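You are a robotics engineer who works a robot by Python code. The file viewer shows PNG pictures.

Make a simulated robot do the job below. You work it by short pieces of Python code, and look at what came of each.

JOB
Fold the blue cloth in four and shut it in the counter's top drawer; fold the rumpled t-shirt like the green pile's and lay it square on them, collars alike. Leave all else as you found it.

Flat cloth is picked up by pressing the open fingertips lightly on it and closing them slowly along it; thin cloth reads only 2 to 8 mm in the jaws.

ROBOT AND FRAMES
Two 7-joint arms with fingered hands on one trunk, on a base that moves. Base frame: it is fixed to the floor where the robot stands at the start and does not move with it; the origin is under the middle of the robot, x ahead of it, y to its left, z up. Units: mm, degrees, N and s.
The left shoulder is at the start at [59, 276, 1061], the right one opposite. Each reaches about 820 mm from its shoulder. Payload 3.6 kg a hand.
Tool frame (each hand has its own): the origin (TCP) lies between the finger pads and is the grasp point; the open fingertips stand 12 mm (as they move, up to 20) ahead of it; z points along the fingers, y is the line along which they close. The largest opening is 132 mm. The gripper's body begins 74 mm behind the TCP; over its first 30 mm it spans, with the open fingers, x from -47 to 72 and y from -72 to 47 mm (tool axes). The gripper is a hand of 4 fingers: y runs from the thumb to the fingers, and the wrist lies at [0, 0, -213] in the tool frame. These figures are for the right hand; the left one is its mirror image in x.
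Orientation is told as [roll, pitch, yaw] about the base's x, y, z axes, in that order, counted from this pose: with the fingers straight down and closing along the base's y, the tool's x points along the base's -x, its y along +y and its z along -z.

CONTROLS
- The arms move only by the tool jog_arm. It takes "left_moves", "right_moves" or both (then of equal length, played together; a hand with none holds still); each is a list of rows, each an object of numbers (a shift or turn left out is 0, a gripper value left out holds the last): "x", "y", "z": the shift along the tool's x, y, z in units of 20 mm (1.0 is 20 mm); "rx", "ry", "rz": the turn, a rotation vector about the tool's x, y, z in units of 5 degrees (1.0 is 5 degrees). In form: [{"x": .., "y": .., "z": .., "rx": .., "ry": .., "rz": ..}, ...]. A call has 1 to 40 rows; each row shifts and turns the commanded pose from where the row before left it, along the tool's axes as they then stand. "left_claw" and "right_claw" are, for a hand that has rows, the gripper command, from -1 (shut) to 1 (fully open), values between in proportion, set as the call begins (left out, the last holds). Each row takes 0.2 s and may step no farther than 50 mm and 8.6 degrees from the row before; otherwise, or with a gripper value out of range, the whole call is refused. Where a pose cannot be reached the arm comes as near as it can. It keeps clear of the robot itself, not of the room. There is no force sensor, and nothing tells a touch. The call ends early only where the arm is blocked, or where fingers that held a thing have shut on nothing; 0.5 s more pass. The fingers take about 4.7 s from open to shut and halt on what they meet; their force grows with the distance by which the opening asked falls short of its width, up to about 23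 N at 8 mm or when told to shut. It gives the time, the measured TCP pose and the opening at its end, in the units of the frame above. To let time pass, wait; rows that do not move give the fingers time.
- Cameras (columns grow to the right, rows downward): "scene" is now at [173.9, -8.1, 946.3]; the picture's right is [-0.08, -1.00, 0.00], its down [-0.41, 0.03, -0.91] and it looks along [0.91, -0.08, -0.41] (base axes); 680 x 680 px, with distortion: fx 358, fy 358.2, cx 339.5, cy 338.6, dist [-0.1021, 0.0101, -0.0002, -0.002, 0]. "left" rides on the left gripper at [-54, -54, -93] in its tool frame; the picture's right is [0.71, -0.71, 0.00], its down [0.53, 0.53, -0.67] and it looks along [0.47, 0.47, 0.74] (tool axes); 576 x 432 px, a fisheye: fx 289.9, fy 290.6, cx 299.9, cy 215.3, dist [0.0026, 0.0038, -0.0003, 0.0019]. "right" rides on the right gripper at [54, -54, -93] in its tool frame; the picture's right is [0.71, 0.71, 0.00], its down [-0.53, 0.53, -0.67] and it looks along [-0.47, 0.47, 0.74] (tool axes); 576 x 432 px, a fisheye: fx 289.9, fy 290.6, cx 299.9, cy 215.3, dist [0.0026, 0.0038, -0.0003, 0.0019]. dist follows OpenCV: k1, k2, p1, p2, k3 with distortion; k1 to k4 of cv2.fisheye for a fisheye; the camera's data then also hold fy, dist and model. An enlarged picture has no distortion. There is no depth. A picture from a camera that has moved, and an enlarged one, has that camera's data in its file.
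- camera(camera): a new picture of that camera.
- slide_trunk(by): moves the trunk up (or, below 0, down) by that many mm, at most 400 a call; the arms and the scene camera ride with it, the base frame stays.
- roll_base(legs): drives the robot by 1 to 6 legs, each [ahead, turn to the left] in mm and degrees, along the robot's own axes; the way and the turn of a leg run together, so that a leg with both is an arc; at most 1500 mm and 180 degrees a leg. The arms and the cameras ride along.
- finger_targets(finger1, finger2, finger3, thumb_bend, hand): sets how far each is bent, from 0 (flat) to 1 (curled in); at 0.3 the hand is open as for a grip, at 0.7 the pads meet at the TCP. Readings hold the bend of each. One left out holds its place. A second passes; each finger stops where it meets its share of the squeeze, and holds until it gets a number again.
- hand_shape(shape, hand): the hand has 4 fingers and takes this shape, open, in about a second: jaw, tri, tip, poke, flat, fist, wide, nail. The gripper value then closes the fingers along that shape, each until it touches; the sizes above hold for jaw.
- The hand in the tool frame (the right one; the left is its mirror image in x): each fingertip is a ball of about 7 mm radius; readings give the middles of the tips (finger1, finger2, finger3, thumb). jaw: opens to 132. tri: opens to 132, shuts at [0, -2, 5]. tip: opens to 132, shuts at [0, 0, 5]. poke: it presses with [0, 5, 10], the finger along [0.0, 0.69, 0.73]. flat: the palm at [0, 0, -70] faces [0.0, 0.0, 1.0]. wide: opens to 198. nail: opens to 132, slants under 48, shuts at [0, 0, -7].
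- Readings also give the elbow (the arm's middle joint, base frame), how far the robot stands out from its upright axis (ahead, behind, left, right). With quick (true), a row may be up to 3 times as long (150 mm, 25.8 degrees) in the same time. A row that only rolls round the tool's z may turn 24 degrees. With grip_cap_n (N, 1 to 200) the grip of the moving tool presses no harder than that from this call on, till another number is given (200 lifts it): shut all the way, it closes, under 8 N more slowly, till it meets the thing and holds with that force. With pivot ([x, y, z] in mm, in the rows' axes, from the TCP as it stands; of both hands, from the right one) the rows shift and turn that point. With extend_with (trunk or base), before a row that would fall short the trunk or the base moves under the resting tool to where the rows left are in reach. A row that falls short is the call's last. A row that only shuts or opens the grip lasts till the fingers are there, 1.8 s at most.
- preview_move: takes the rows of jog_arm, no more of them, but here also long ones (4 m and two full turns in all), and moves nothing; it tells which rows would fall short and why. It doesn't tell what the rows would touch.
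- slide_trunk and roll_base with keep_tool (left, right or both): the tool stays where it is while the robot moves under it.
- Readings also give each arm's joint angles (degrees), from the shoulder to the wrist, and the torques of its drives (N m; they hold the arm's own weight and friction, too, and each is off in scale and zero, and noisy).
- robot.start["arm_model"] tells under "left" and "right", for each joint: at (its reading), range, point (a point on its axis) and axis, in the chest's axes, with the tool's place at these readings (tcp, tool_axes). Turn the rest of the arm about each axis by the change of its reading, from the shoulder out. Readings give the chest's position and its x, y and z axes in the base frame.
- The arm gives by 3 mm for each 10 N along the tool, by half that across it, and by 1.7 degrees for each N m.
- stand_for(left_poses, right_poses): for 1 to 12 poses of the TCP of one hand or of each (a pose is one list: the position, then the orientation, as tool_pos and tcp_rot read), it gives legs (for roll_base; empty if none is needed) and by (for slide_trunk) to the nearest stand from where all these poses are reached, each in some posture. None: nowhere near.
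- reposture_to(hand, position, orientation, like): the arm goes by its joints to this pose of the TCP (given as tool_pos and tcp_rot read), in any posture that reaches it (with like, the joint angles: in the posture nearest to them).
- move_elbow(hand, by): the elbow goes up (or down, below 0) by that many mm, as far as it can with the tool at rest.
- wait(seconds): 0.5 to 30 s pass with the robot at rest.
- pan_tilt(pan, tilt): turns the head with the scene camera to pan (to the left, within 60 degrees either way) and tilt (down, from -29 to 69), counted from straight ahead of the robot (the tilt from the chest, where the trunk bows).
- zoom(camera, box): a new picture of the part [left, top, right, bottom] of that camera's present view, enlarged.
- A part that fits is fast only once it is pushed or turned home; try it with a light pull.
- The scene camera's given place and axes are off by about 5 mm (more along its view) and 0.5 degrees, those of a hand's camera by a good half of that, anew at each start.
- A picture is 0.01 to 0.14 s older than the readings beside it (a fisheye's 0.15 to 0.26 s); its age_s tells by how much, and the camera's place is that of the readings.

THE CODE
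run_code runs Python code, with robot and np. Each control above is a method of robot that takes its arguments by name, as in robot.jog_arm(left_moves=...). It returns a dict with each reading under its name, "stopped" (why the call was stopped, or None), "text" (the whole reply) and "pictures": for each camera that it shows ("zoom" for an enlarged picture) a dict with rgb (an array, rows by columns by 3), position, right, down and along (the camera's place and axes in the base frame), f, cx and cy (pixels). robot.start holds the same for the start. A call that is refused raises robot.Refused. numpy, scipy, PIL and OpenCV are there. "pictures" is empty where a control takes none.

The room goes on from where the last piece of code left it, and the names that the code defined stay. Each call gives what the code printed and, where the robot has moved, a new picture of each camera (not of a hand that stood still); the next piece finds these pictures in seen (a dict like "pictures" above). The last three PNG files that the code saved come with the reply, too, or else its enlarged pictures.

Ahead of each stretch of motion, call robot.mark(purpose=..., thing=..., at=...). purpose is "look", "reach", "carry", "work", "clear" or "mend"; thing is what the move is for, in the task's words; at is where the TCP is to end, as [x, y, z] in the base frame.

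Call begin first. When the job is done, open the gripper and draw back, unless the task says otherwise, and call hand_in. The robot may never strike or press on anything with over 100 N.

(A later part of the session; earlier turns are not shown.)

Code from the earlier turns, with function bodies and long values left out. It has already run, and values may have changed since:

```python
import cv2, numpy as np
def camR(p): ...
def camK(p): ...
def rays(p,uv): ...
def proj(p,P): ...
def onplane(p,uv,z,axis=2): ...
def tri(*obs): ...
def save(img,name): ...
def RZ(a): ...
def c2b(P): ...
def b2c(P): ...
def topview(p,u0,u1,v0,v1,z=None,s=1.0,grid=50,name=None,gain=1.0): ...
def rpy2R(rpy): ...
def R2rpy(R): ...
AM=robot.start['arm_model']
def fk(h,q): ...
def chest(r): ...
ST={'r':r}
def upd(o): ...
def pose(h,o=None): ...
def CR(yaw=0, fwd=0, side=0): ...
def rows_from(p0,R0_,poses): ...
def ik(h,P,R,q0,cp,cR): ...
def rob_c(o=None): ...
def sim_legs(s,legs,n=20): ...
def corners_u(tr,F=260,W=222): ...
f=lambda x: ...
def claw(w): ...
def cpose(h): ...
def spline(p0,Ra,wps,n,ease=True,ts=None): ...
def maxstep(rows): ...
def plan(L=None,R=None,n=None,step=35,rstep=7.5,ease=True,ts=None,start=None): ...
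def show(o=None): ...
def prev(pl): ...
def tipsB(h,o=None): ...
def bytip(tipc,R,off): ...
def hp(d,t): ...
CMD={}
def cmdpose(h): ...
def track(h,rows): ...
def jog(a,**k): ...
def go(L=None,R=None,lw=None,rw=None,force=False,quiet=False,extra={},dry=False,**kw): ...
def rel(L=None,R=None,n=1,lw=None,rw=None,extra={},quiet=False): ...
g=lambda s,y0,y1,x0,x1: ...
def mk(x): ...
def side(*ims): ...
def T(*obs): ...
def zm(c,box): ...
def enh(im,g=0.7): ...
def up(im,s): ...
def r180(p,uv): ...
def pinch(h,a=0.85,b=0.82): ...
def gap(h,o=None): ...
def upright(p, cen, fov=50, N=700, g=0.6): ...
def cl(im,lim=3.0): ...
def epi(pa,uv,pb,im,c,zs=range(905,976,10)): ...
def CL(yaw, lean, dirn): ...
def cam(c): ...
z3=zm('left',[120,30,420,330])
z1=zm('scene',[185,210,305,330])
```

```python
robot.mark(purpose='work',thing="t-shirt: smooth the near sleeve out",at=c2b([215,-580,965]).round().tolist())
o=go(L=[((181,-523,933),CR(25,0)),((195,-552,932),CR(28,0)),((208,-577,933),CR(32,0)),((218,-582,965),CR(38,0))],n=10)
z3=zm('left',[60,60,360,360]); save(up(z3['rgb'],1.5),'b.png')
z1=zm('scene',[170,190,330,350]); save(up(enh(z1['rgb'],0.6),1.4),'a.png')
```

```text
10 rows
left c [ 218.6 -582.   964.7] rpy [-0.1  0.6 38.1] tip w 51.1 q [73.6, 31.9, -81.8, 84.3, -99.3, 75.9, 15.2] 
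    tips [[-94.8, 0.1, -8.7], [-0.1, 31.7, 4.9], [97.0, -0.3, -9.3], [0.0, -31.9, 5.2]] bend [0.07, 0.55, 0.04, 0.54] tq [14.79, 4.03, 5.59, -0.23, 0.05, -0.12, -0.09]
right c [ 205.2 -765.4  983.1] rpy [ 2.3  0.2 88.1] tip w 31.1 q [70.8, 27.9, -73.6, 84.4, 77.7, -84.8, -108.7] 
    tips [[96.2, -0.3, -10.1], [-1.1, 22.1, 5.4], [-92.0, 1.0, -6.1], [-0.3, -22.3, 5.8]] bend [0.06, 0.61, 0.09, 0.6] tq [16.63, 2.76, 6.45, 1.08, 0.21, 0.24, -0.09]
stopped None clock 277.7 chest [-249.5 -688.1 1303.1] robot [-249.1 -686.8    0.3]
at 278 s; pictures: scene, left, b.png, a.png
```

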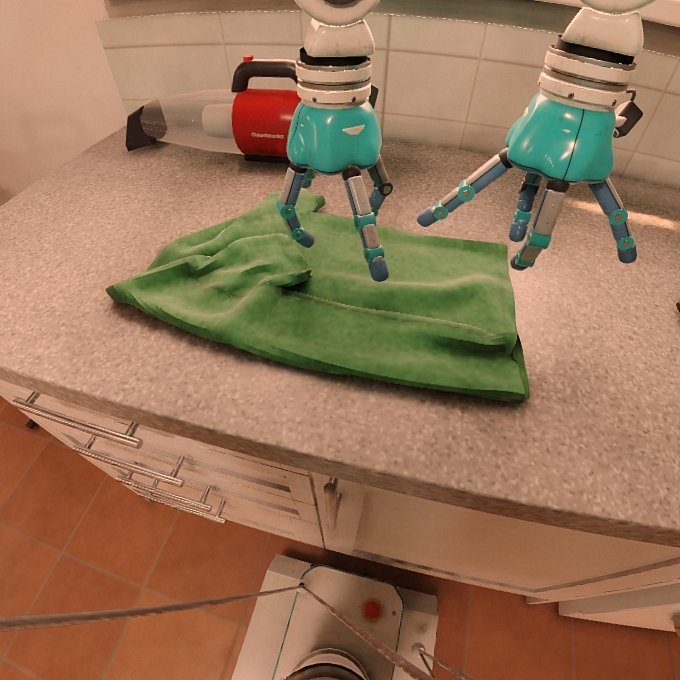

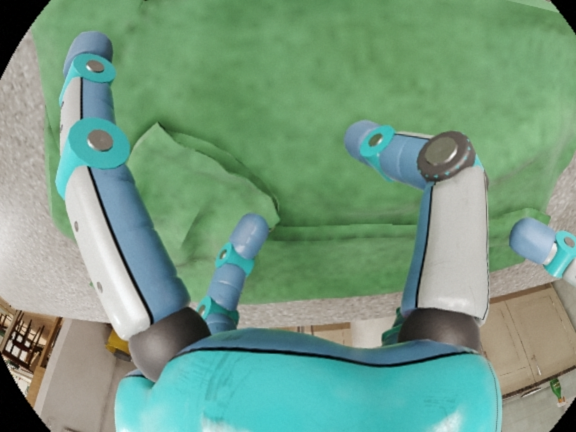

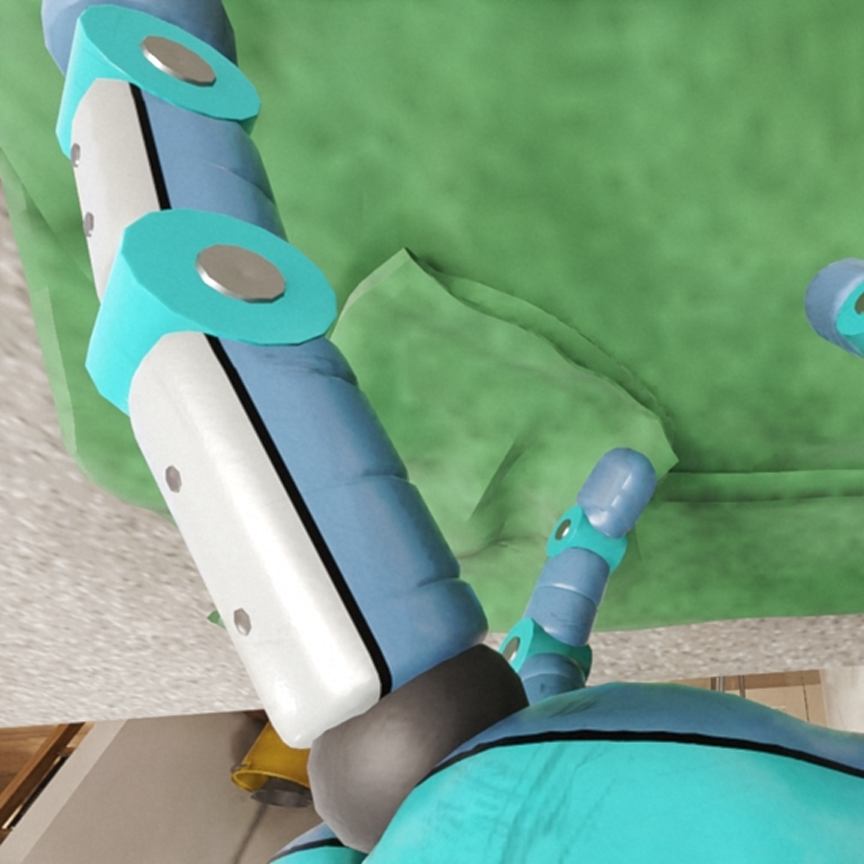

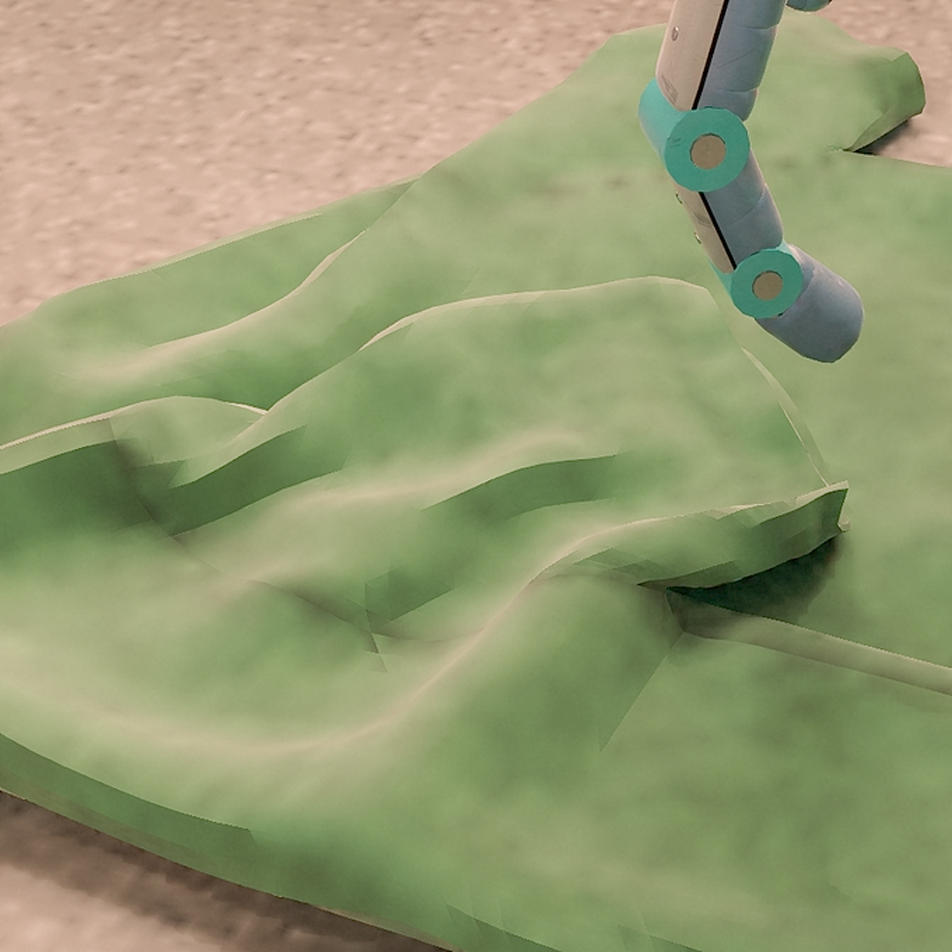

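```python
S=cam('scene'); Lc=cam('left'); Rc=cam('right')
topview(S,-20,450,-900,-250,z=916,s=1.8,name='c.png',gain=1.3)
zs=zm('scene',[90,160,350,420]); save(up(enh(zs['rgb'],0.6),1.5),'a.png')
save(side(up(enh(Lc['rgb'],0.9),1.4),up(enh(Rc['rgb'],0.9),1.4)),'b.png')
```

```text
at 278 s; pictures: c.png, a.png, b.png
```

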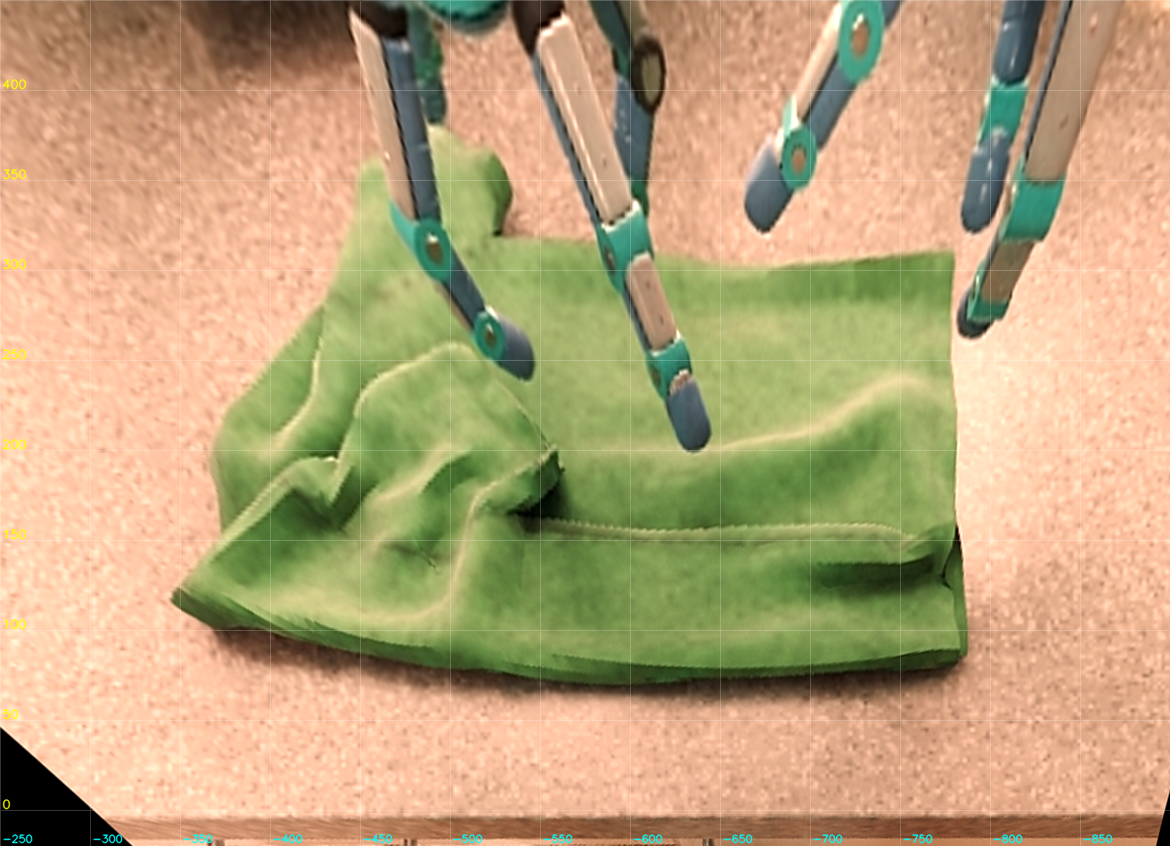

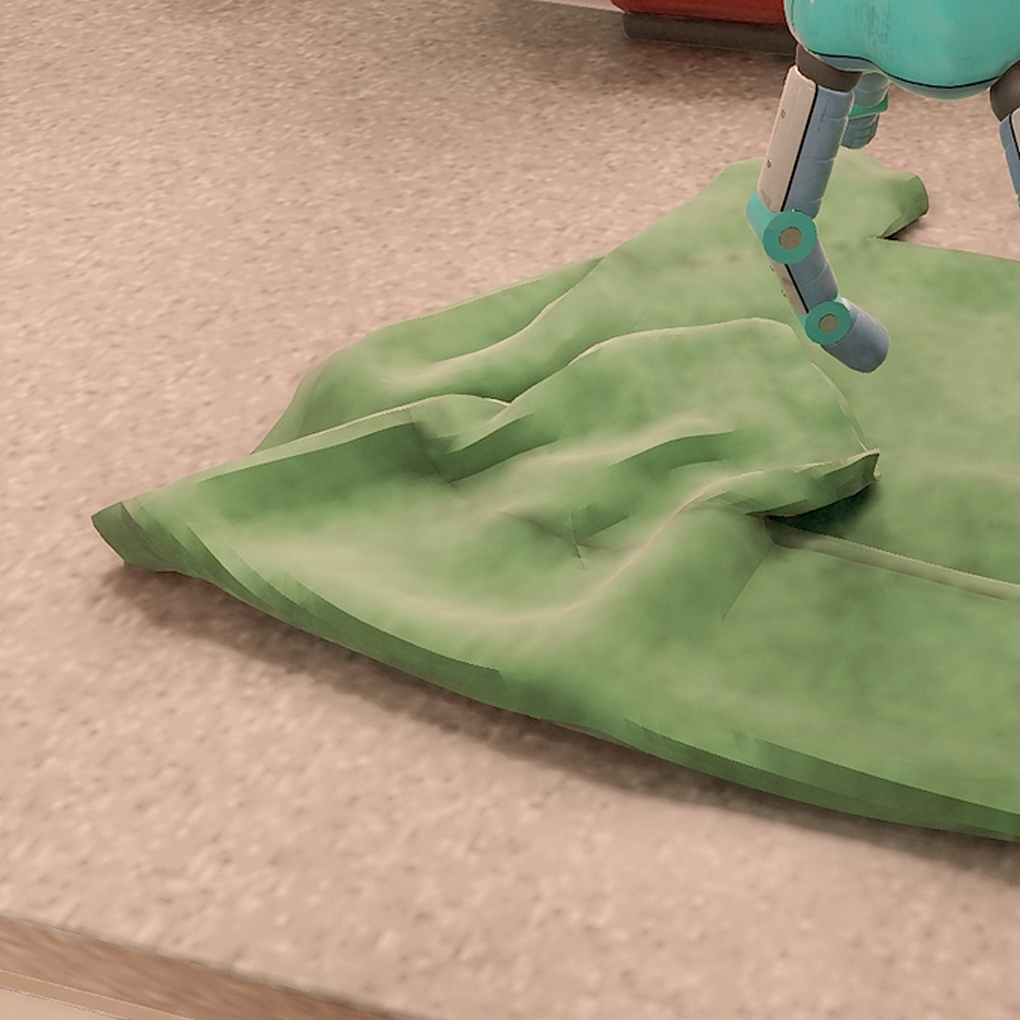

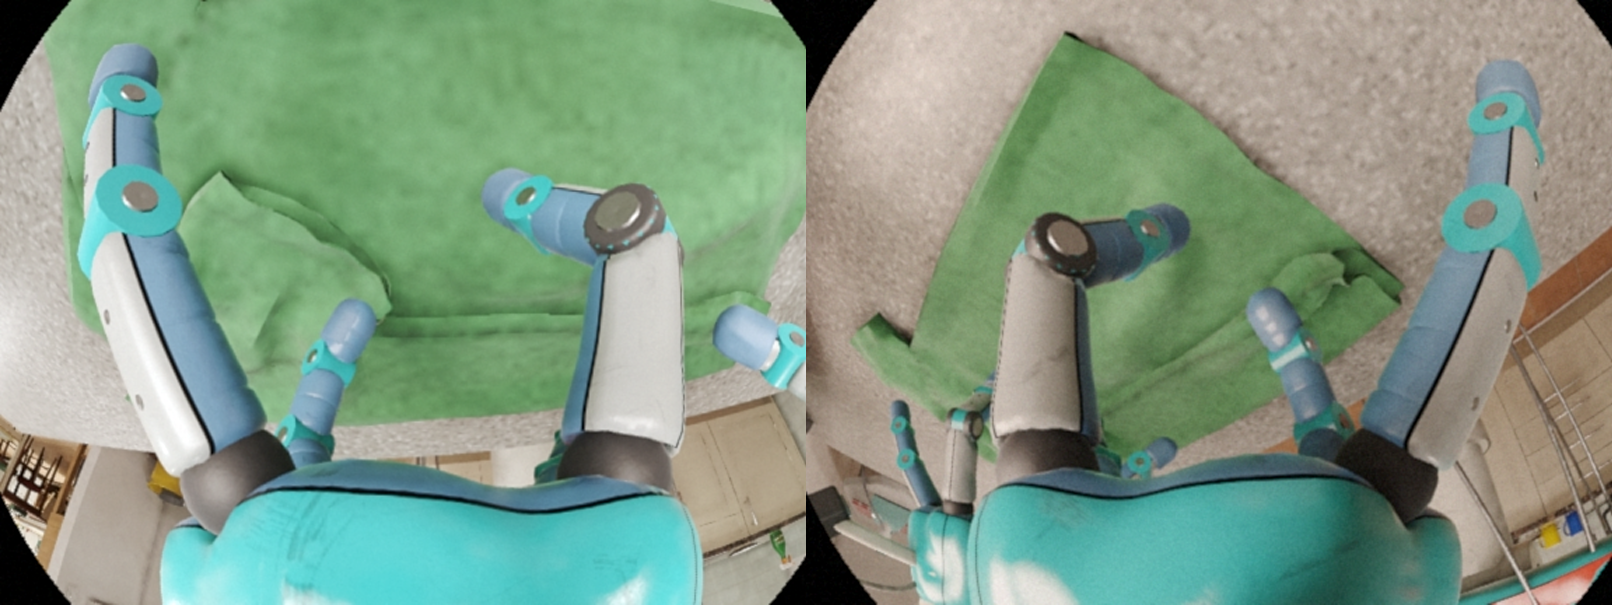

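```python
def P6(c,R): return list(map(float,c2b(c)))+list(map(float,R2rpy(R)))
for u in (345,355,365):
    r=robot.stand_for(left_poses=[P6((u,-497,925),CR(80,-4))],right_poses=[P6((290,-762,921),CR(88,-4))])
    print(u,r['text'][:300])
```

```text
345 legs: []
by: -200.0
355 legs: None
by: None
365 legs: None
by: None
at 278 s; pictures: scene
```

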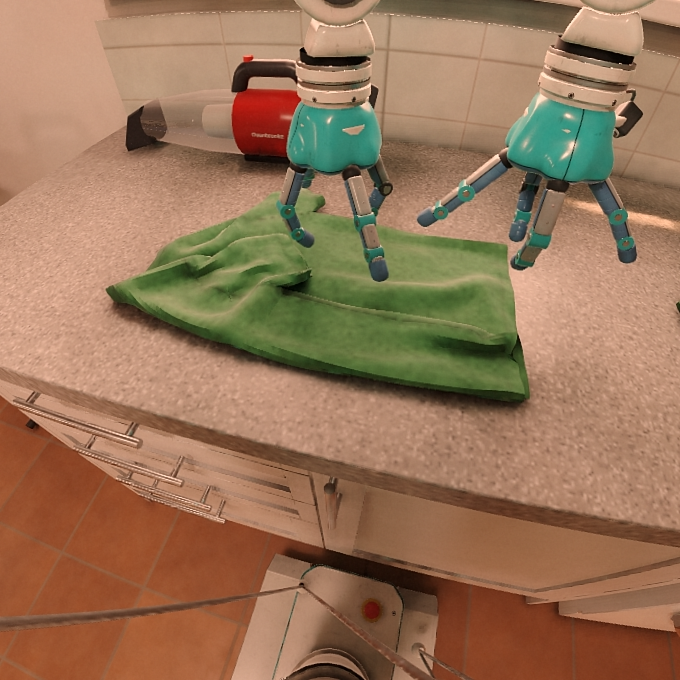

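```python
o=ST['r']; print([k for k in o if 'chest' in k or 'elbow' in k or 'stands' in k or 'out' in k]); 
for k in o:
    if 'chest' in k or 'elbow' in k: print(k,o[k])
print(AM['left']['range'])
```

```text
['left_elbow', 'right_elbow', "left joints allow a turn about the tool's z of", 'stands out', 'chest position', 'chest axes']
left_elbow [947.9, -9.9, 1253.0]
right_elbow [893.9, -696.0, 1235.2]
chest position [586.1, -335.2, 1303.1]
chest axes [[0.997, -0.0775, -0.0032], [0.0775, 0.997, 0.0], [0.0032, -0.0002, 1.0]]
[[-66.0, 170.0], [-23.0, 147.0], [-147.0, 147.0], [2.0, 144.0], [-164.0, 164.0], [-115.0, 115.0], [-172.0, 172.0]]
at 278 s; pictures: none, as the robot has not moved
```

```python
o=ST['r']; cp=np.array(o['chest position']); cR=np.array(o['chest axes']).T
print(o['stands out'])
qL=np.array(o['left_joint angles']); qR=np.array(o['right_joint angles'])
p_,R_,pts=fk('left',qL); print(cR@p_+cp,pose('left')[0]); print((pts@cR.T+cp).round())
for dz in (0,-60,-100,-140,-180):
    for fwd in (-4,0,4):
        row=[]
        for u in (335,345,355,365):
            q,e=ik('left',c2b((u,-497,925)),CR(80,fwd),qL,cp+[0,0,dz],cR); row.append((round(e,1),int(q[3])))
        q,e=ik('right',c2b((290,-762,921)),CR(88,fwd),qR,cp+[0,0,dz],cR)
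        print(dz,fwd,row,'R',round(e,1),q.round())
```

```text
[580.0, 250.0, 420.0, 400.0]
[1060.4 -267.9  966.9] [1061.3 -267.6  964.7]
[[ 621. -123. 1304.]
 [ 646.  -61. 1318.]
 [ 735.  -37. 1301.]
 [ 948.  -10. 1253.]
 [1003.  -85. 1226.]
 [1062. -266. 1180.]
 [1061. -267. 1125.]]
0 -4 [(np.float64(0.0), 26), (np.float64(3.1), 11), (np.float64(10.7), 11), (np.float64(18.4), 11)] R 0.0 [  72.   10.  -73.   40.   79.  -78. -136.]
0 0 [(np.float64(0.0), 40), (np.float64(0.0), 32), (np.float64(0.0), 17), (np.float64(7.0), 11)] R 0.0 [  71.   14.  -75.   49.   76.  -76. -130.]
0 4 [(np.float64(0.0), 49), (np.float64(0.0), 43), (np.float64(0.0), 36), (np.float64(0.0), 26)] R 0.0 [  70.   17.  -76.   55.   73.  -73. -124.]
-60 -4 [(np.float64(0.0), 41), (np.float64(0.0), 33), (np.float64(0.0), 19), (np.float64(6.4), 11)] R 0.0 [  75.   16.  -72.   50.   81.  -84. -130.]
-60 0 [(np.float64(0.0), 50), (np.float64(0.0), 44), (np.float64(0.0), 37), (np.float64(0.0), 28)] R 0.0 [  75.   19.  -73.   57.   79.  -82. -126.]
-60 4 [(np.float64(0.0), 58), (np.float64(0.0), 53), (np.float64(0.0), 47), (np.float64(0.0), 41)] R 0.0 [  74.   21.  -74.   63.   75.  -79. -121.]
-100 -4 [(np.float64(0.0), 46), (np.float64(0.0), 39), (np.float64(0.0), 30), (np.float64(0.9), 11)] R 0.0 [  78.   19.  -70.   54.   83.  -88. -128.]
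-100 0 [(np.float64(0.0), 54), (np.float64(0.0), 49), (np.float64(0.0), 43), (np.float64(0.0), 35)] R 0.0 [  78.   21.  -71.   61.   80.  -85. -124.]
-100 4 [(np.float64(0.0), 61), (np.float64(0.0), 56), (np.float64(0.0), 51), (np.float64(0.0), 46)] R 0.0 [  77.   23.  -72.   67.   77.  -83. -120.]
-140 -4 [(np.float64(0.0), 49), (np.float64(0.0), 42), (np.float64(0.0), 35), (np.float64(0.0), 23)] R 0.0 [  81.   21.  -68.   57.   85.  -92. -127.]
-140 0 [(np.float64(0.0), 56), (np.float64(0.0), 51), (np.float64(0.0), 46), (np.float64(0.0), 39)] R 0.0 [  81.   23.  -69.   63.   82.  -89. -123.]
-140 4 [(np.float64(0.0), 63), (np.float64(0.0), 59), (np.float64(0.0), 54), (np.float64(0.0), 48)] R 0.0 [  80.   25.  -70.   69.   80.  -87. -119.]
-180 -4 [(np.float64(0.0), 50), (np.float64(0.0), 44), (np.float64(0.0), 36), (np.float64(0.0), 25)] R 0.0 [  84.   22.  -67.   58.   87.  -95. -126.]
-180 0 [(np.float64(0.0), 57), (np.float64(0.0), 52), (np.float64(0.0), 47), (np.float64(0.0), 40)] R 0.0 [  84.   24.  -67.   64.   85.  -93. -123.]
-180 4 [(np.float64(0.0), 64), (np.float64(0.0), 60), (np.float64(0.0), 55), (np.float64(0.0), 49)] R 0.0 [  83.   26.  -68.   70.   82.  -90. -119.]
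at 278 s; pictures: none, as the robot has not moved
```

```python
robot.mark(purpose='reach',thing="t-shirt: far cuff and far hem corner",at=c2b([345,-497,925]).round().tolist())
o=upd(robot.slide_trunk(by=-100,keep_tool='both')); CMD.clear(); show()
o=go(L=[((290,-535,975),CR(60,0)),((340,-497,962),CR(76,-2))],R=[((255,-763,975),CR(88,-2)),((288,-762,955),CR(88,-3))],lw=30,rw=22,n=9)
```

```text
left c [ 218.8 -581.6  965.3] rpy [-0.2  0.5 38.1] tip w 51.1 q [82.2, 37.4, -76.4, 91.1, -91.6, 84.3, 17.5] 
    tips [[-94.8, 0.1, -8.7], [-0.1, 31.7, 4.9], [97.0, -0.3, -9.3], [0.0, -31.9, 5.2]] bend [0.07, 0.55, 0.04, 0.54] tq [14.59, 4.0, 5.83, -0.69, -0.01, -0.11, -0.13]
right c [ 204.8 -765.9  984. ] rpy [ 2.2  0.2 88.1] tip w 31.1 q [79.3, 32.2, -67.6, 90.1, 85.9, -93.5, -105.5] 
    tips [[96.2, -0.3, -10.1], [-1.1, 22.1, 5.4], [-92.0, 1.0, -6.1], [-0.3, -22.3, 5.8]] bend [0.06, 0.61, 0.09, 0.6] tq [16.22, 3.38, 6.24, 0.0, 0.15, 0.32, -0.19]
stopped None clock 279.9 chest [-247.4 -688.3 1203.7] robot [-249.1 -686.8    0.3]
9 rows
left c [ 340.4 -496.5  961.9] rpy [ 1.9  0.4 75.7] tip w 29.5 q [83.0, 31.8, -75.8, 52.3, -88.6, 86.3, 21.7] 
    tips [[-91.7, 0.3, -5.9], [-0.5, 20.9, 4.4], [96.1, -0.3, -10.2], [0.2, -20.0, 4.6]] bend [0.09, 0.61, 0.05, 0.61] tq [17.26, 4.69, 4.19, -1.06, -0.02, -0.07, -0.14]
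right c [ 288.4 -761.6  955. ] rpy [ 3.   0.1 88.1] tip w 23.0 q [81.0, 22.1, -68.8, 60.7, 84.0, -90.5, -124.7] 
    tips [[95.1, -0.1, -8.5], [-0.1, 18.2, 4.9], [-95.5, 0.0, -8.0], [-0.3, -18.3, 4.8]] bend [0.06, 0.64, 0.06, 0.63] tq [17.41, 3.43, 4.87, 0.37, 0.2, 0.33, -0.12]
stopped None clock 282.3 chest [-247.3 -688.3 1203.6] robot [-249.1 -686.8    0.3]
at 282 s; pictures: scene, right, left
```

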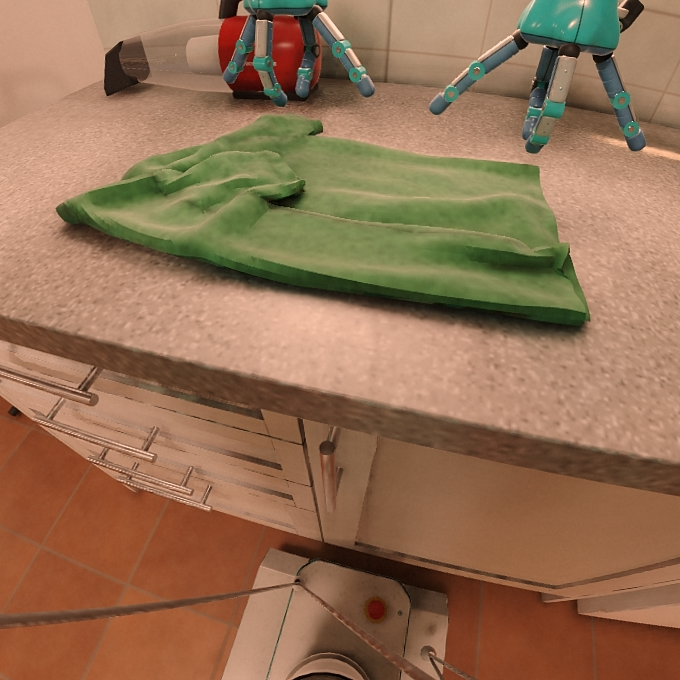

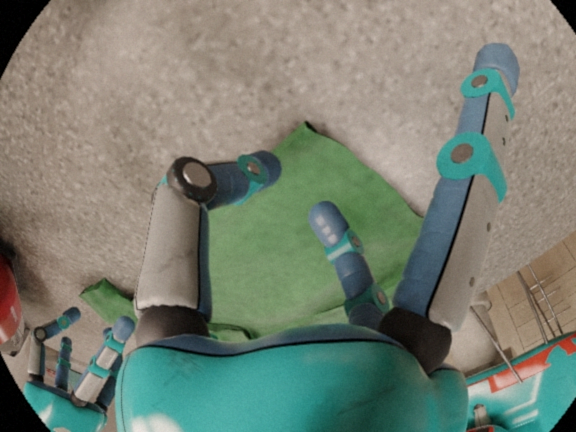

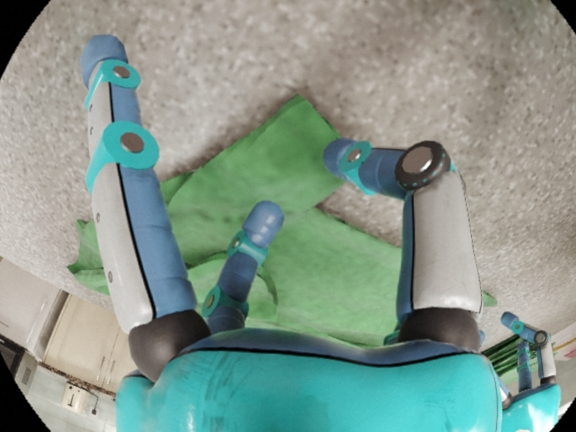

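```python
L2=seen['left']; R2=seen['right']; S2=seen['scene']
zl=zm('left',[220,70,380,230]); zr=zm('right',[220,80,380,240]); zs=zm('scene',[230,70,350,190])
save(side(up(zl['rgb'],1.2),up(zr['rgb'],1.2)),'a.png'); save(up(enh(zs['rgb'],0.6),1.3),'b.png')
a=topview(L2,240,420,-590,-400,z=917,s=3.5,grid=20); b=topview(R2,200,380,-850,-660,z=917,s=3.5,grid=20)
save(side(a,b),'c.png')
print('hem corner',T((R2,(307,122)),(Rc,((1070-806)/1.4,33/1.4))))
```

```text
hem corner (array([ 294., -775.,  909.]), [0.6, 0.6])
at 282 s; pictures: a.png, b.png, c.png
```

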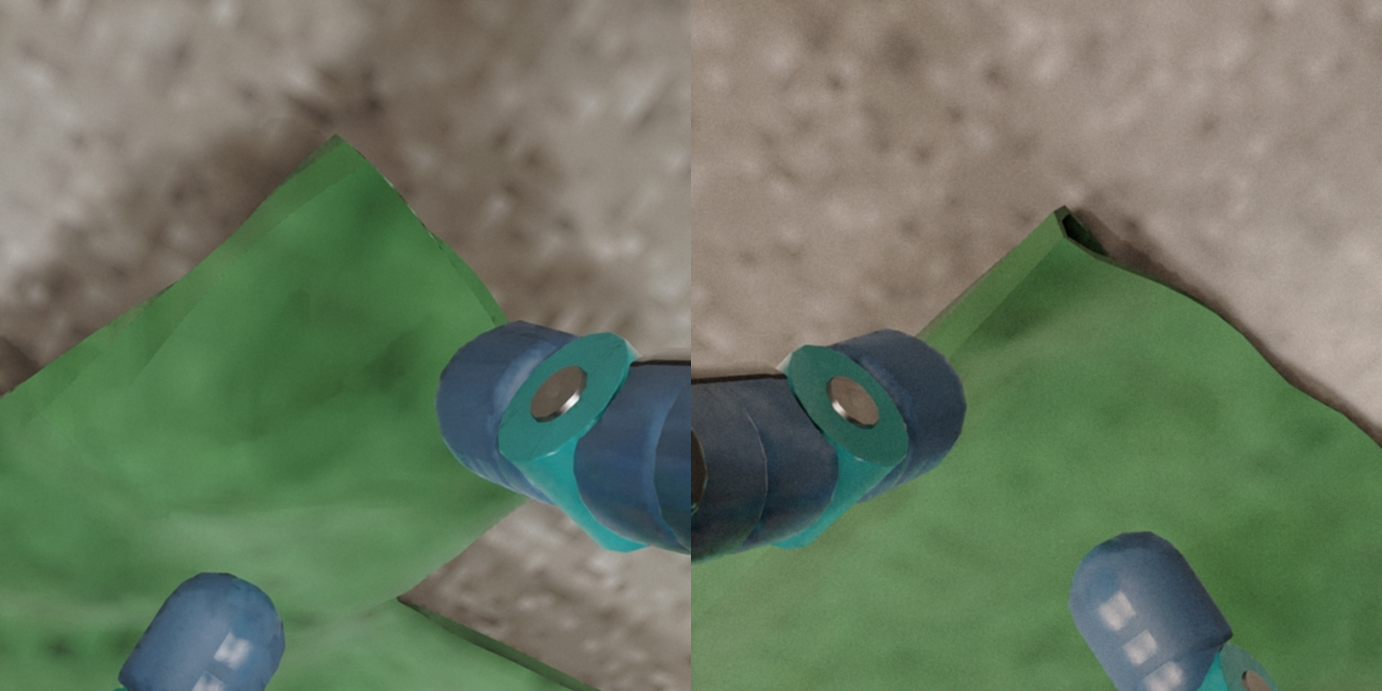

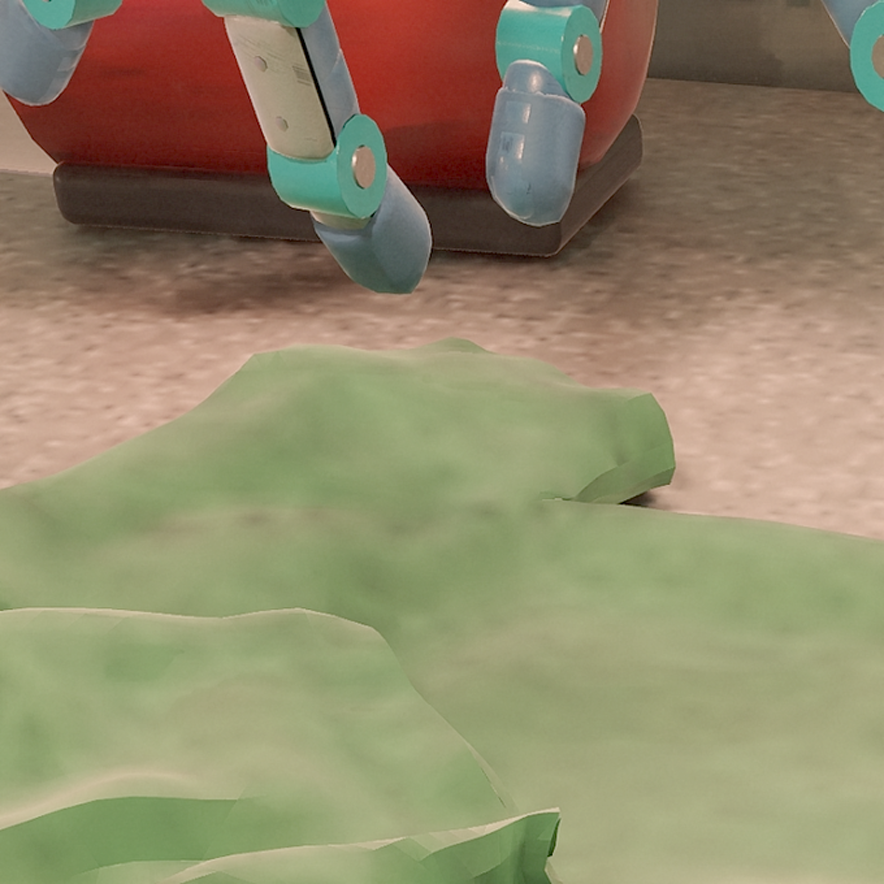

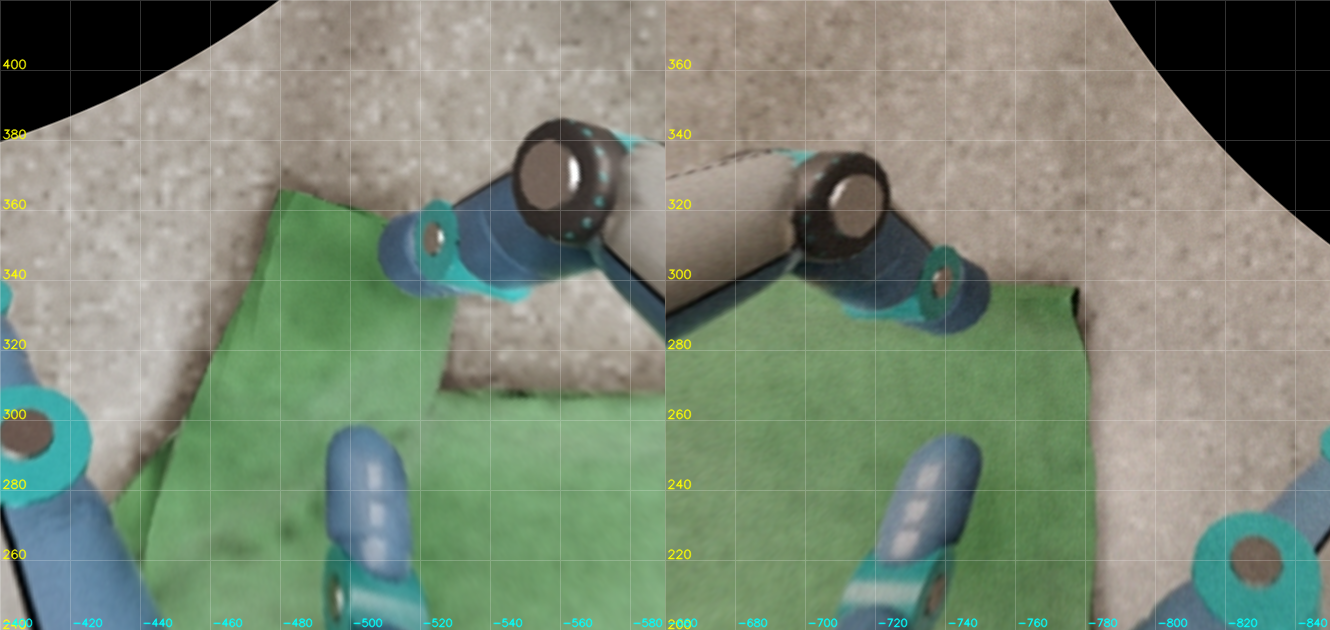

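```python
RL=CL(72,5,162); RR=CL(88,5,178)
o=go(L=[((347,-500,940),RL),((347,-500,925.5),RL)],R=[((289.5,-762,935),RR),((289.5,-762,921),RR)],lw=32,rw=23,n=6)
o=upd(robot.pan_tilt(pan=10,tilt=36))
zl=zm('left',[200,90,400,290]); zr=zm('right',[200,90,400,290])
save(side(up(zl['rgb'],1.2),up(zr['rgb'],1.2)),'a.png')
```

```text
6 rows
left c [ 346.9 -500.3  927. ] rpy [ 5.  -0.1 71.7] tip w 31.9 q [82.0, 23.6, -77.3, 37.8, -88.9, 86.4, 11.0] 
    tips [[-91.7, 0.3, -5.9], [0.6, 21.6, 5.2], [96.1, -0.3, -10.2], [0.3, -22.3, 4.5]] bend [0.09, 0.61, 0.05, 0.6] tq [15.55, 4.25, 2.9, -0.86, -0.04, -0.15, -0.15]
right c [ 290.1 -761.8  921.4] rpy [ 4.6  0.  88.1] tip w 23.0 q [78.6, 19.1, -69.5, 55.1, 83.1, -88.6, -128.1] 
    tips [[95.1, -0.1, -8.5], [-0.1, 18.2, 4.9], [-95.5, 0.0, -8.0], [-0.1, -17.1, 4.6]] bend [0.06, 0.64, 0.06, 0.63] tq [15.58, 3.81, 4.13, 0.55, 0.28, 0.14, -0.09]
stopped None clock 283.9 chest [-247.7 -688.3 1203.7] robot [-249.1 -686.8    0.3]
at 285 s; pictures: scene, right, left, a.png
```

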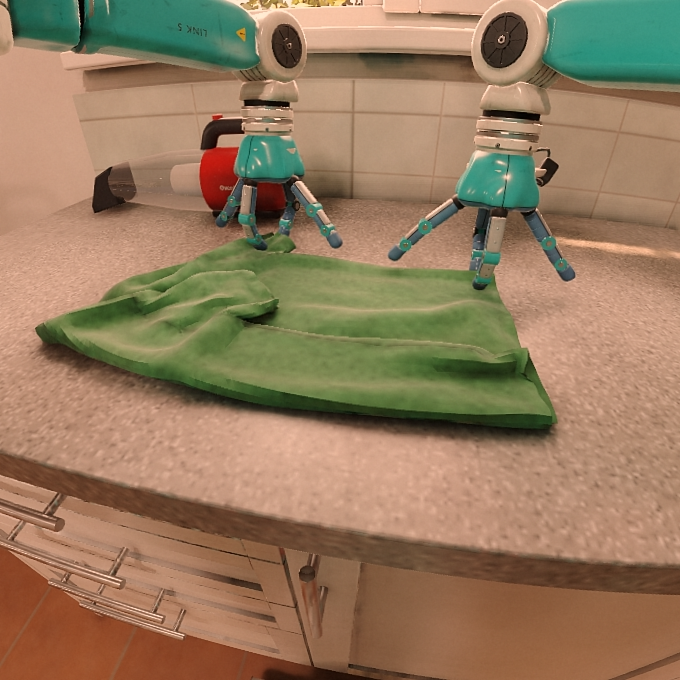

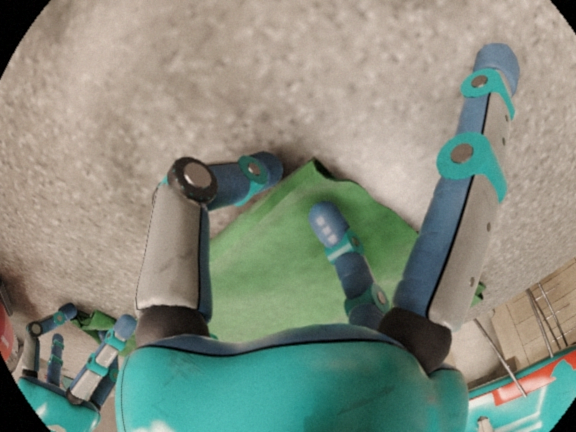

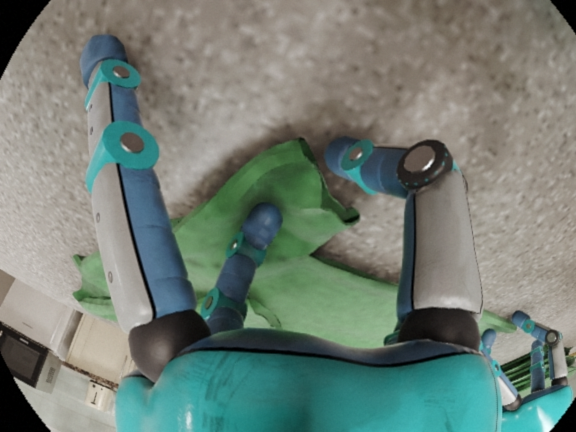

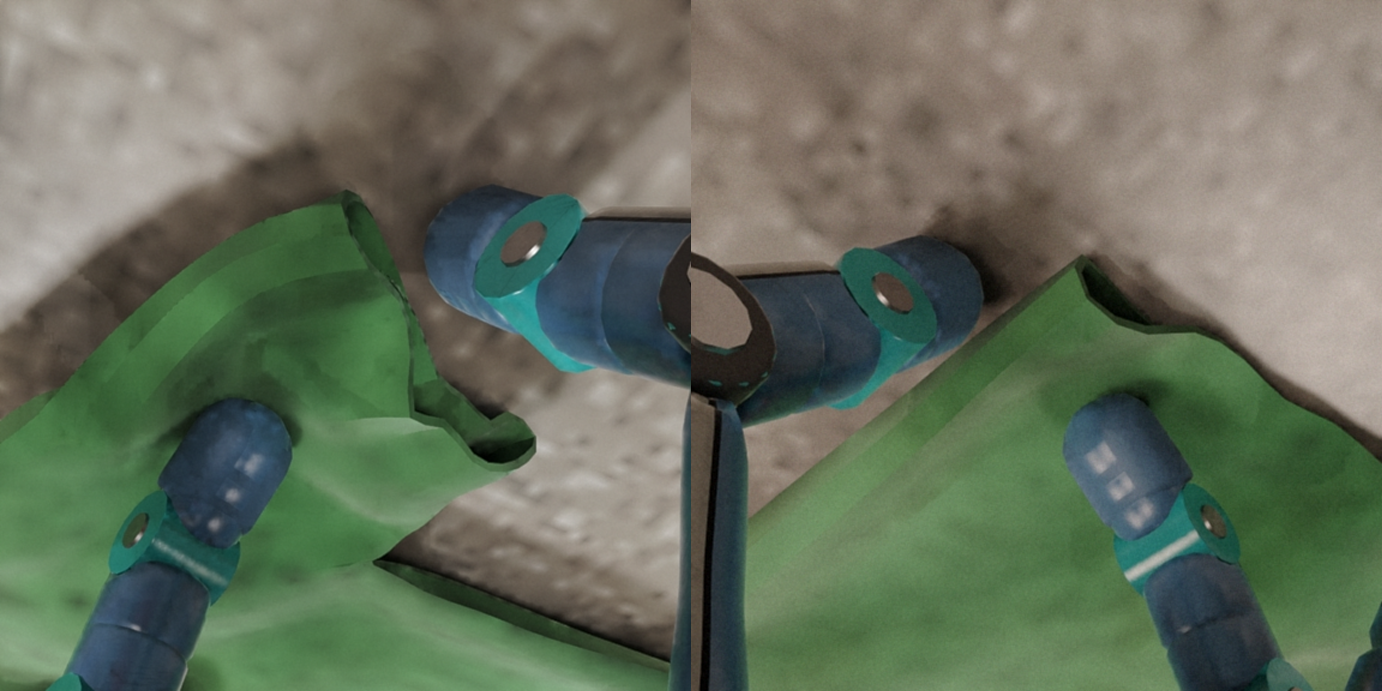

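```python
rel(L=[0,0,0],R=[0,0,0],n=6,lw=8,rw=8,quiet=True)
pinch('left'); pinch('right'); print(gap('left'),gap('right')); show()
zl=zm('left',[200,90,400,290]); zr=zm('right',[200,90,400,290])
save(side(up(zl['rgb'],1.2),up(zr['rgb'],1.2)),'a.png')
```

```text
(14.3, [-0.2, 4.0, 1.8]) (12.8, [-0.2, 0.5, 2.4])
left c [ 347.2 -500.4  925.4] rpy [ 5.  -0.2 71.8] fingers w 84.1 q [81.9, 23.6, -77.3, 38.0, -88.9, 86.3, 11.1] 
    tips [[-98.0, 0.2, -11.1], [0.2, 11.1, 1.8], [97.1, 0.1, -10.6], [-0.6, -3.2, 1.8]] bend [0.0, 0.69, 0.05, 0.68] tq [15.73, 5.3, 3.27, -0.53, -0.01, -0.06, -0.09]
right c [ 289.8 -762.3  919.8] rpy [ 5.1  0.1 88.1] fingers w 87.5 q [78.6, 18.8, -69.5, 54.4, 83.3, -88.9, -128.5] 
    tips [[101.1, -0.2, -13.8], [-0.4, 6.8, 1.2], [-99.6, -0.9, -12.9], [-0.1, -5.8, 3.6]] bend [0.0, 0.72, 0.0, 0.68] tq [18.25, 3.45, 5.26, 0.68, 0.3, 0.19, -0.11]
stopped None clock 290.2 chest [-247.3 -688.4 1203.6] robot [-249.1 -686.8    0.3]
at 290 s; pictures: scene, right, left, a.png
```

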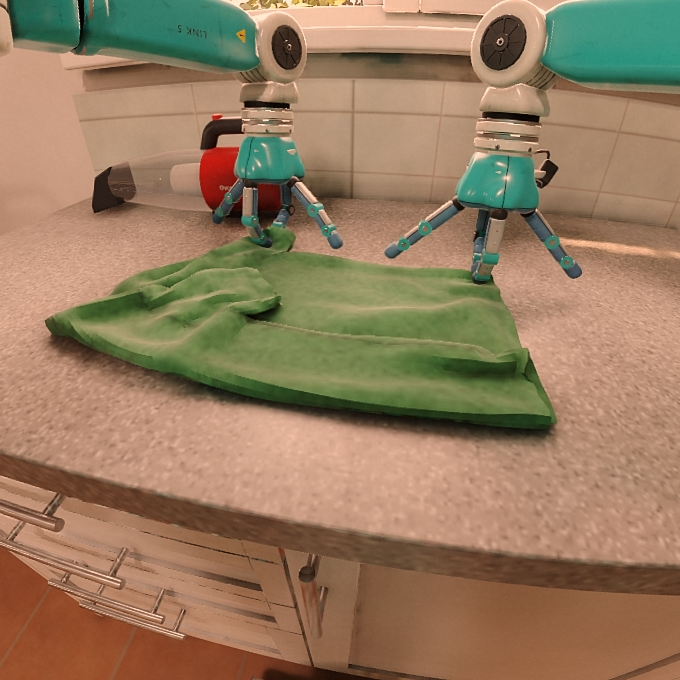

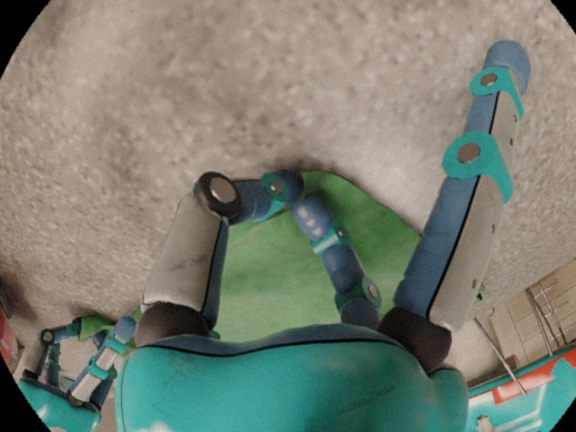

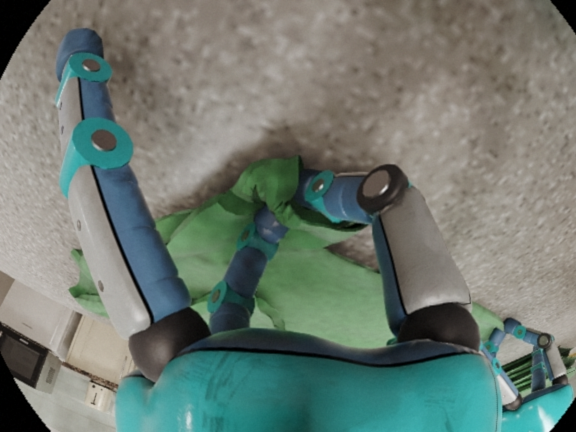

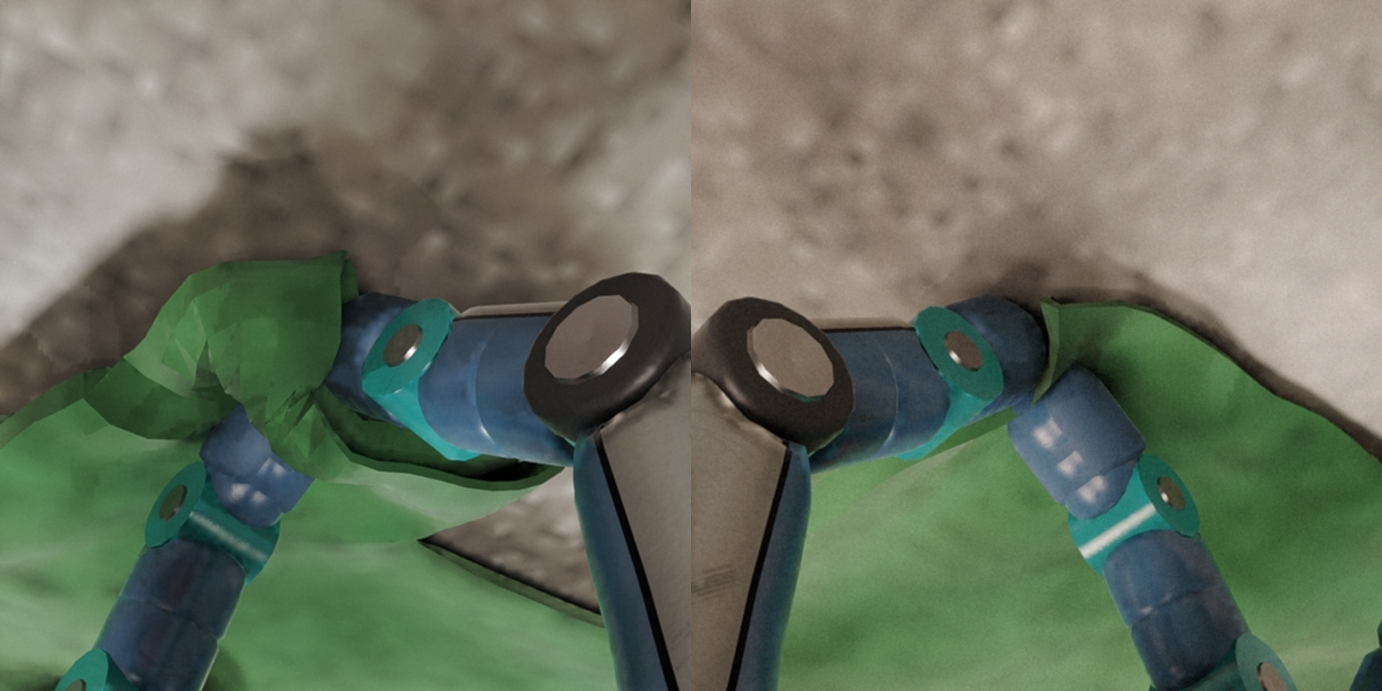

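```python
robot.mark(purpose='work',thing='t-shirt: fold the far side and sleeve in',at=c2b([140,-500,948]).round().tolist())
o=go(L=[((335,-500,955),CR(74,0)),((295,-499,985),CR(78,8)),((240,-498,992),CR(84,16)),((195,-498,983),CR(88,22))],
     R=[((285,-762,936),CR(88,0)),((268,-763,953),CR(88,8)),((242,-764,960),CR(88,16)),((220,-764,955),CR(88,22))],n=12)
print(gap('left'),gap('right'))
zs=zm('scene',[20,130,340,450]); save(up(enh(zs['rgb'],0.6),1.4),'a.png')
```

```text
12 rows
left c [ 195.6 -497.9  982.9] rpy [-21.8  -0.8  88.1] fingers w 84.1 q [77.8, 57.9, -76.9, 123.0, -115.2, 79.3, 82.2] 
    tips [[-98.0, 0.2, -11.1], [0.2, 11.1, 1.8], [97.1, 0.1, -10.6], [-0.6, -3.2, 1.8]] bend [0.0, 0.69, 0.05, 0.68] tq [12.16, 3.81, 5.33, -1.08, -0.18, -0.1, -0.19]
right c [ 220.1 -763.6  954.4] rpy [-22.   -0.7  88. ] fingers w 85.0 q [77.4, 34.9, -75.6, 106.3, 59.5, -85.1, -89.8] 
    tips [[98.8, 0.4, -11.2], [-0.7, 6.8, 1.0], [-98.2, -0.6, -12.0], [-0.1, -4.5, 2.8]] bend [0.0, 0.72, 0.0, 0.68] tq [15.1, 3.75, 6.8, 0.26, 0.04, 0.35, -0.2]
stopped None clock 293.1 chest [-247.4 -688.4 1202.8] robot [-249.1 -686.8    0.3]
(14.3, [-0.2, 4.0, 1.8]) (11.5, [-0.4, 1.2, 1.9])
at 293 s; pictures: scene, right, left, a.png
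```

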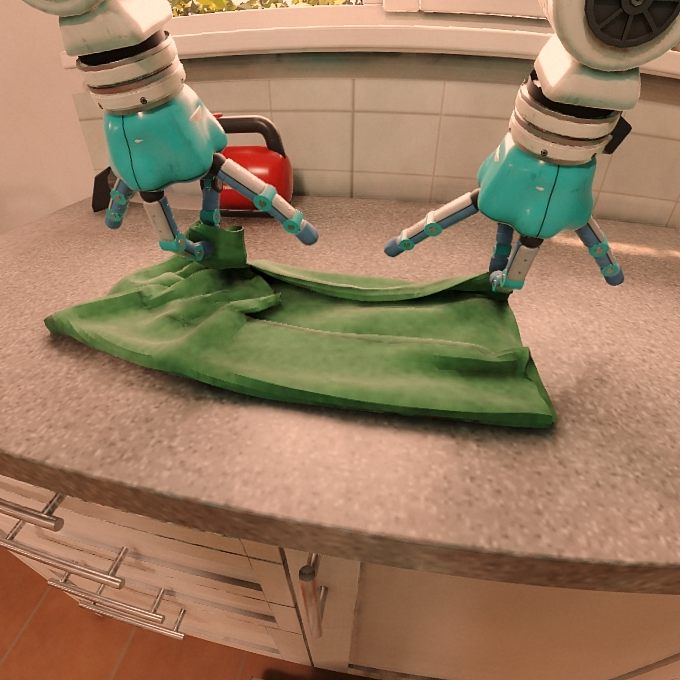

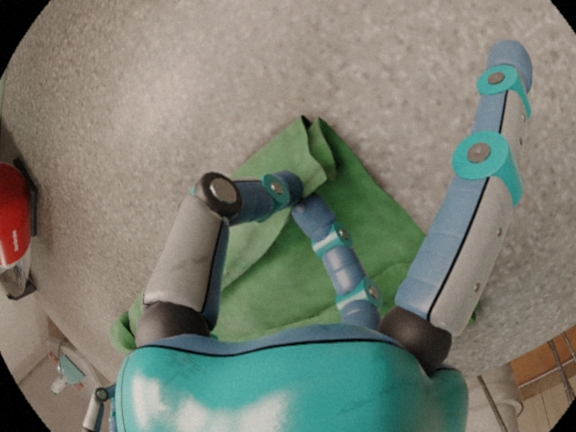

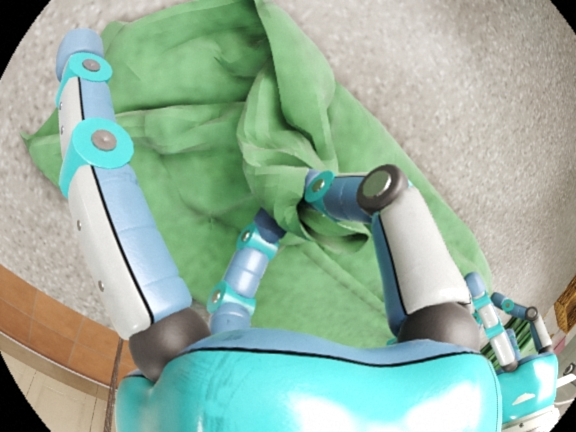

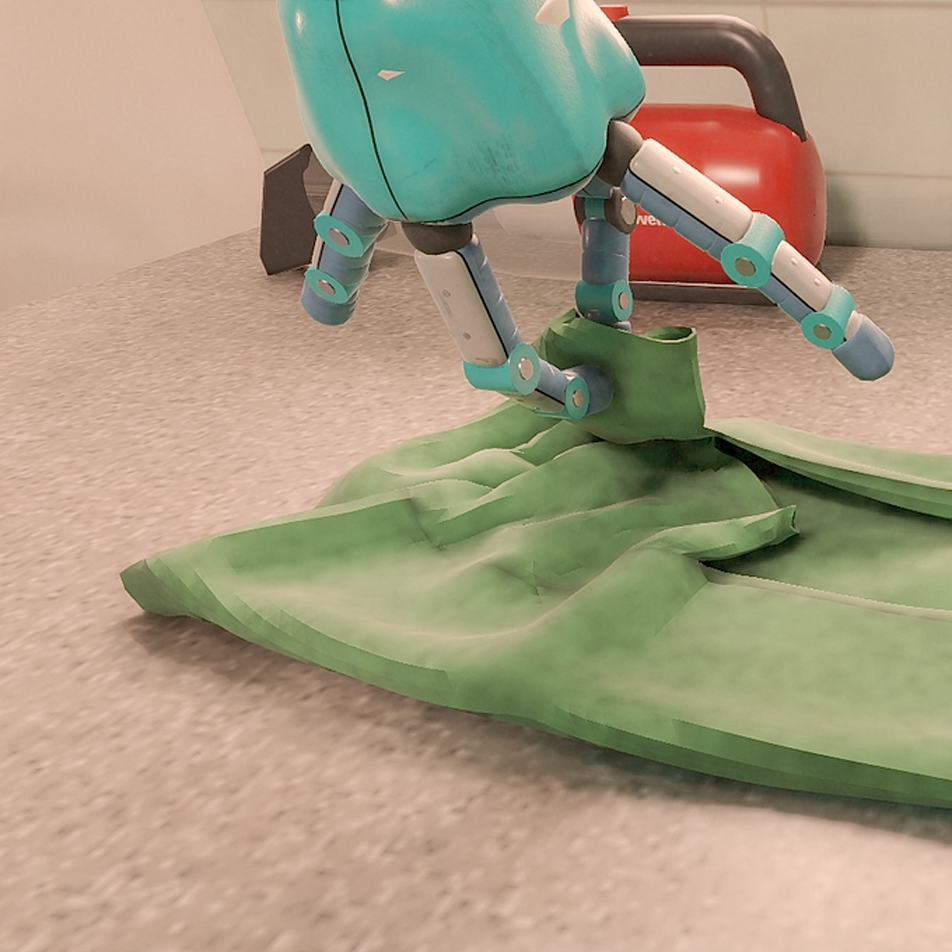

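```python
L3=seen['left']; R3=seen['right']; S3=seen['scene']
a=topview(L3,30,330,-760,-300,z=920,s=2.5,grid=25); save(a,'a.png')
b=topview(R3,30,330,-850,-450,z=918,s=2.5,grid=25); save(b,'b.png')
c=topview(S3,20,330,-850,-300,z=916,s=2,grid=25,gain=1.3); save(c,'c.png')
```

```text
at 293 s; pictures: a.png, b.png, c.png
```

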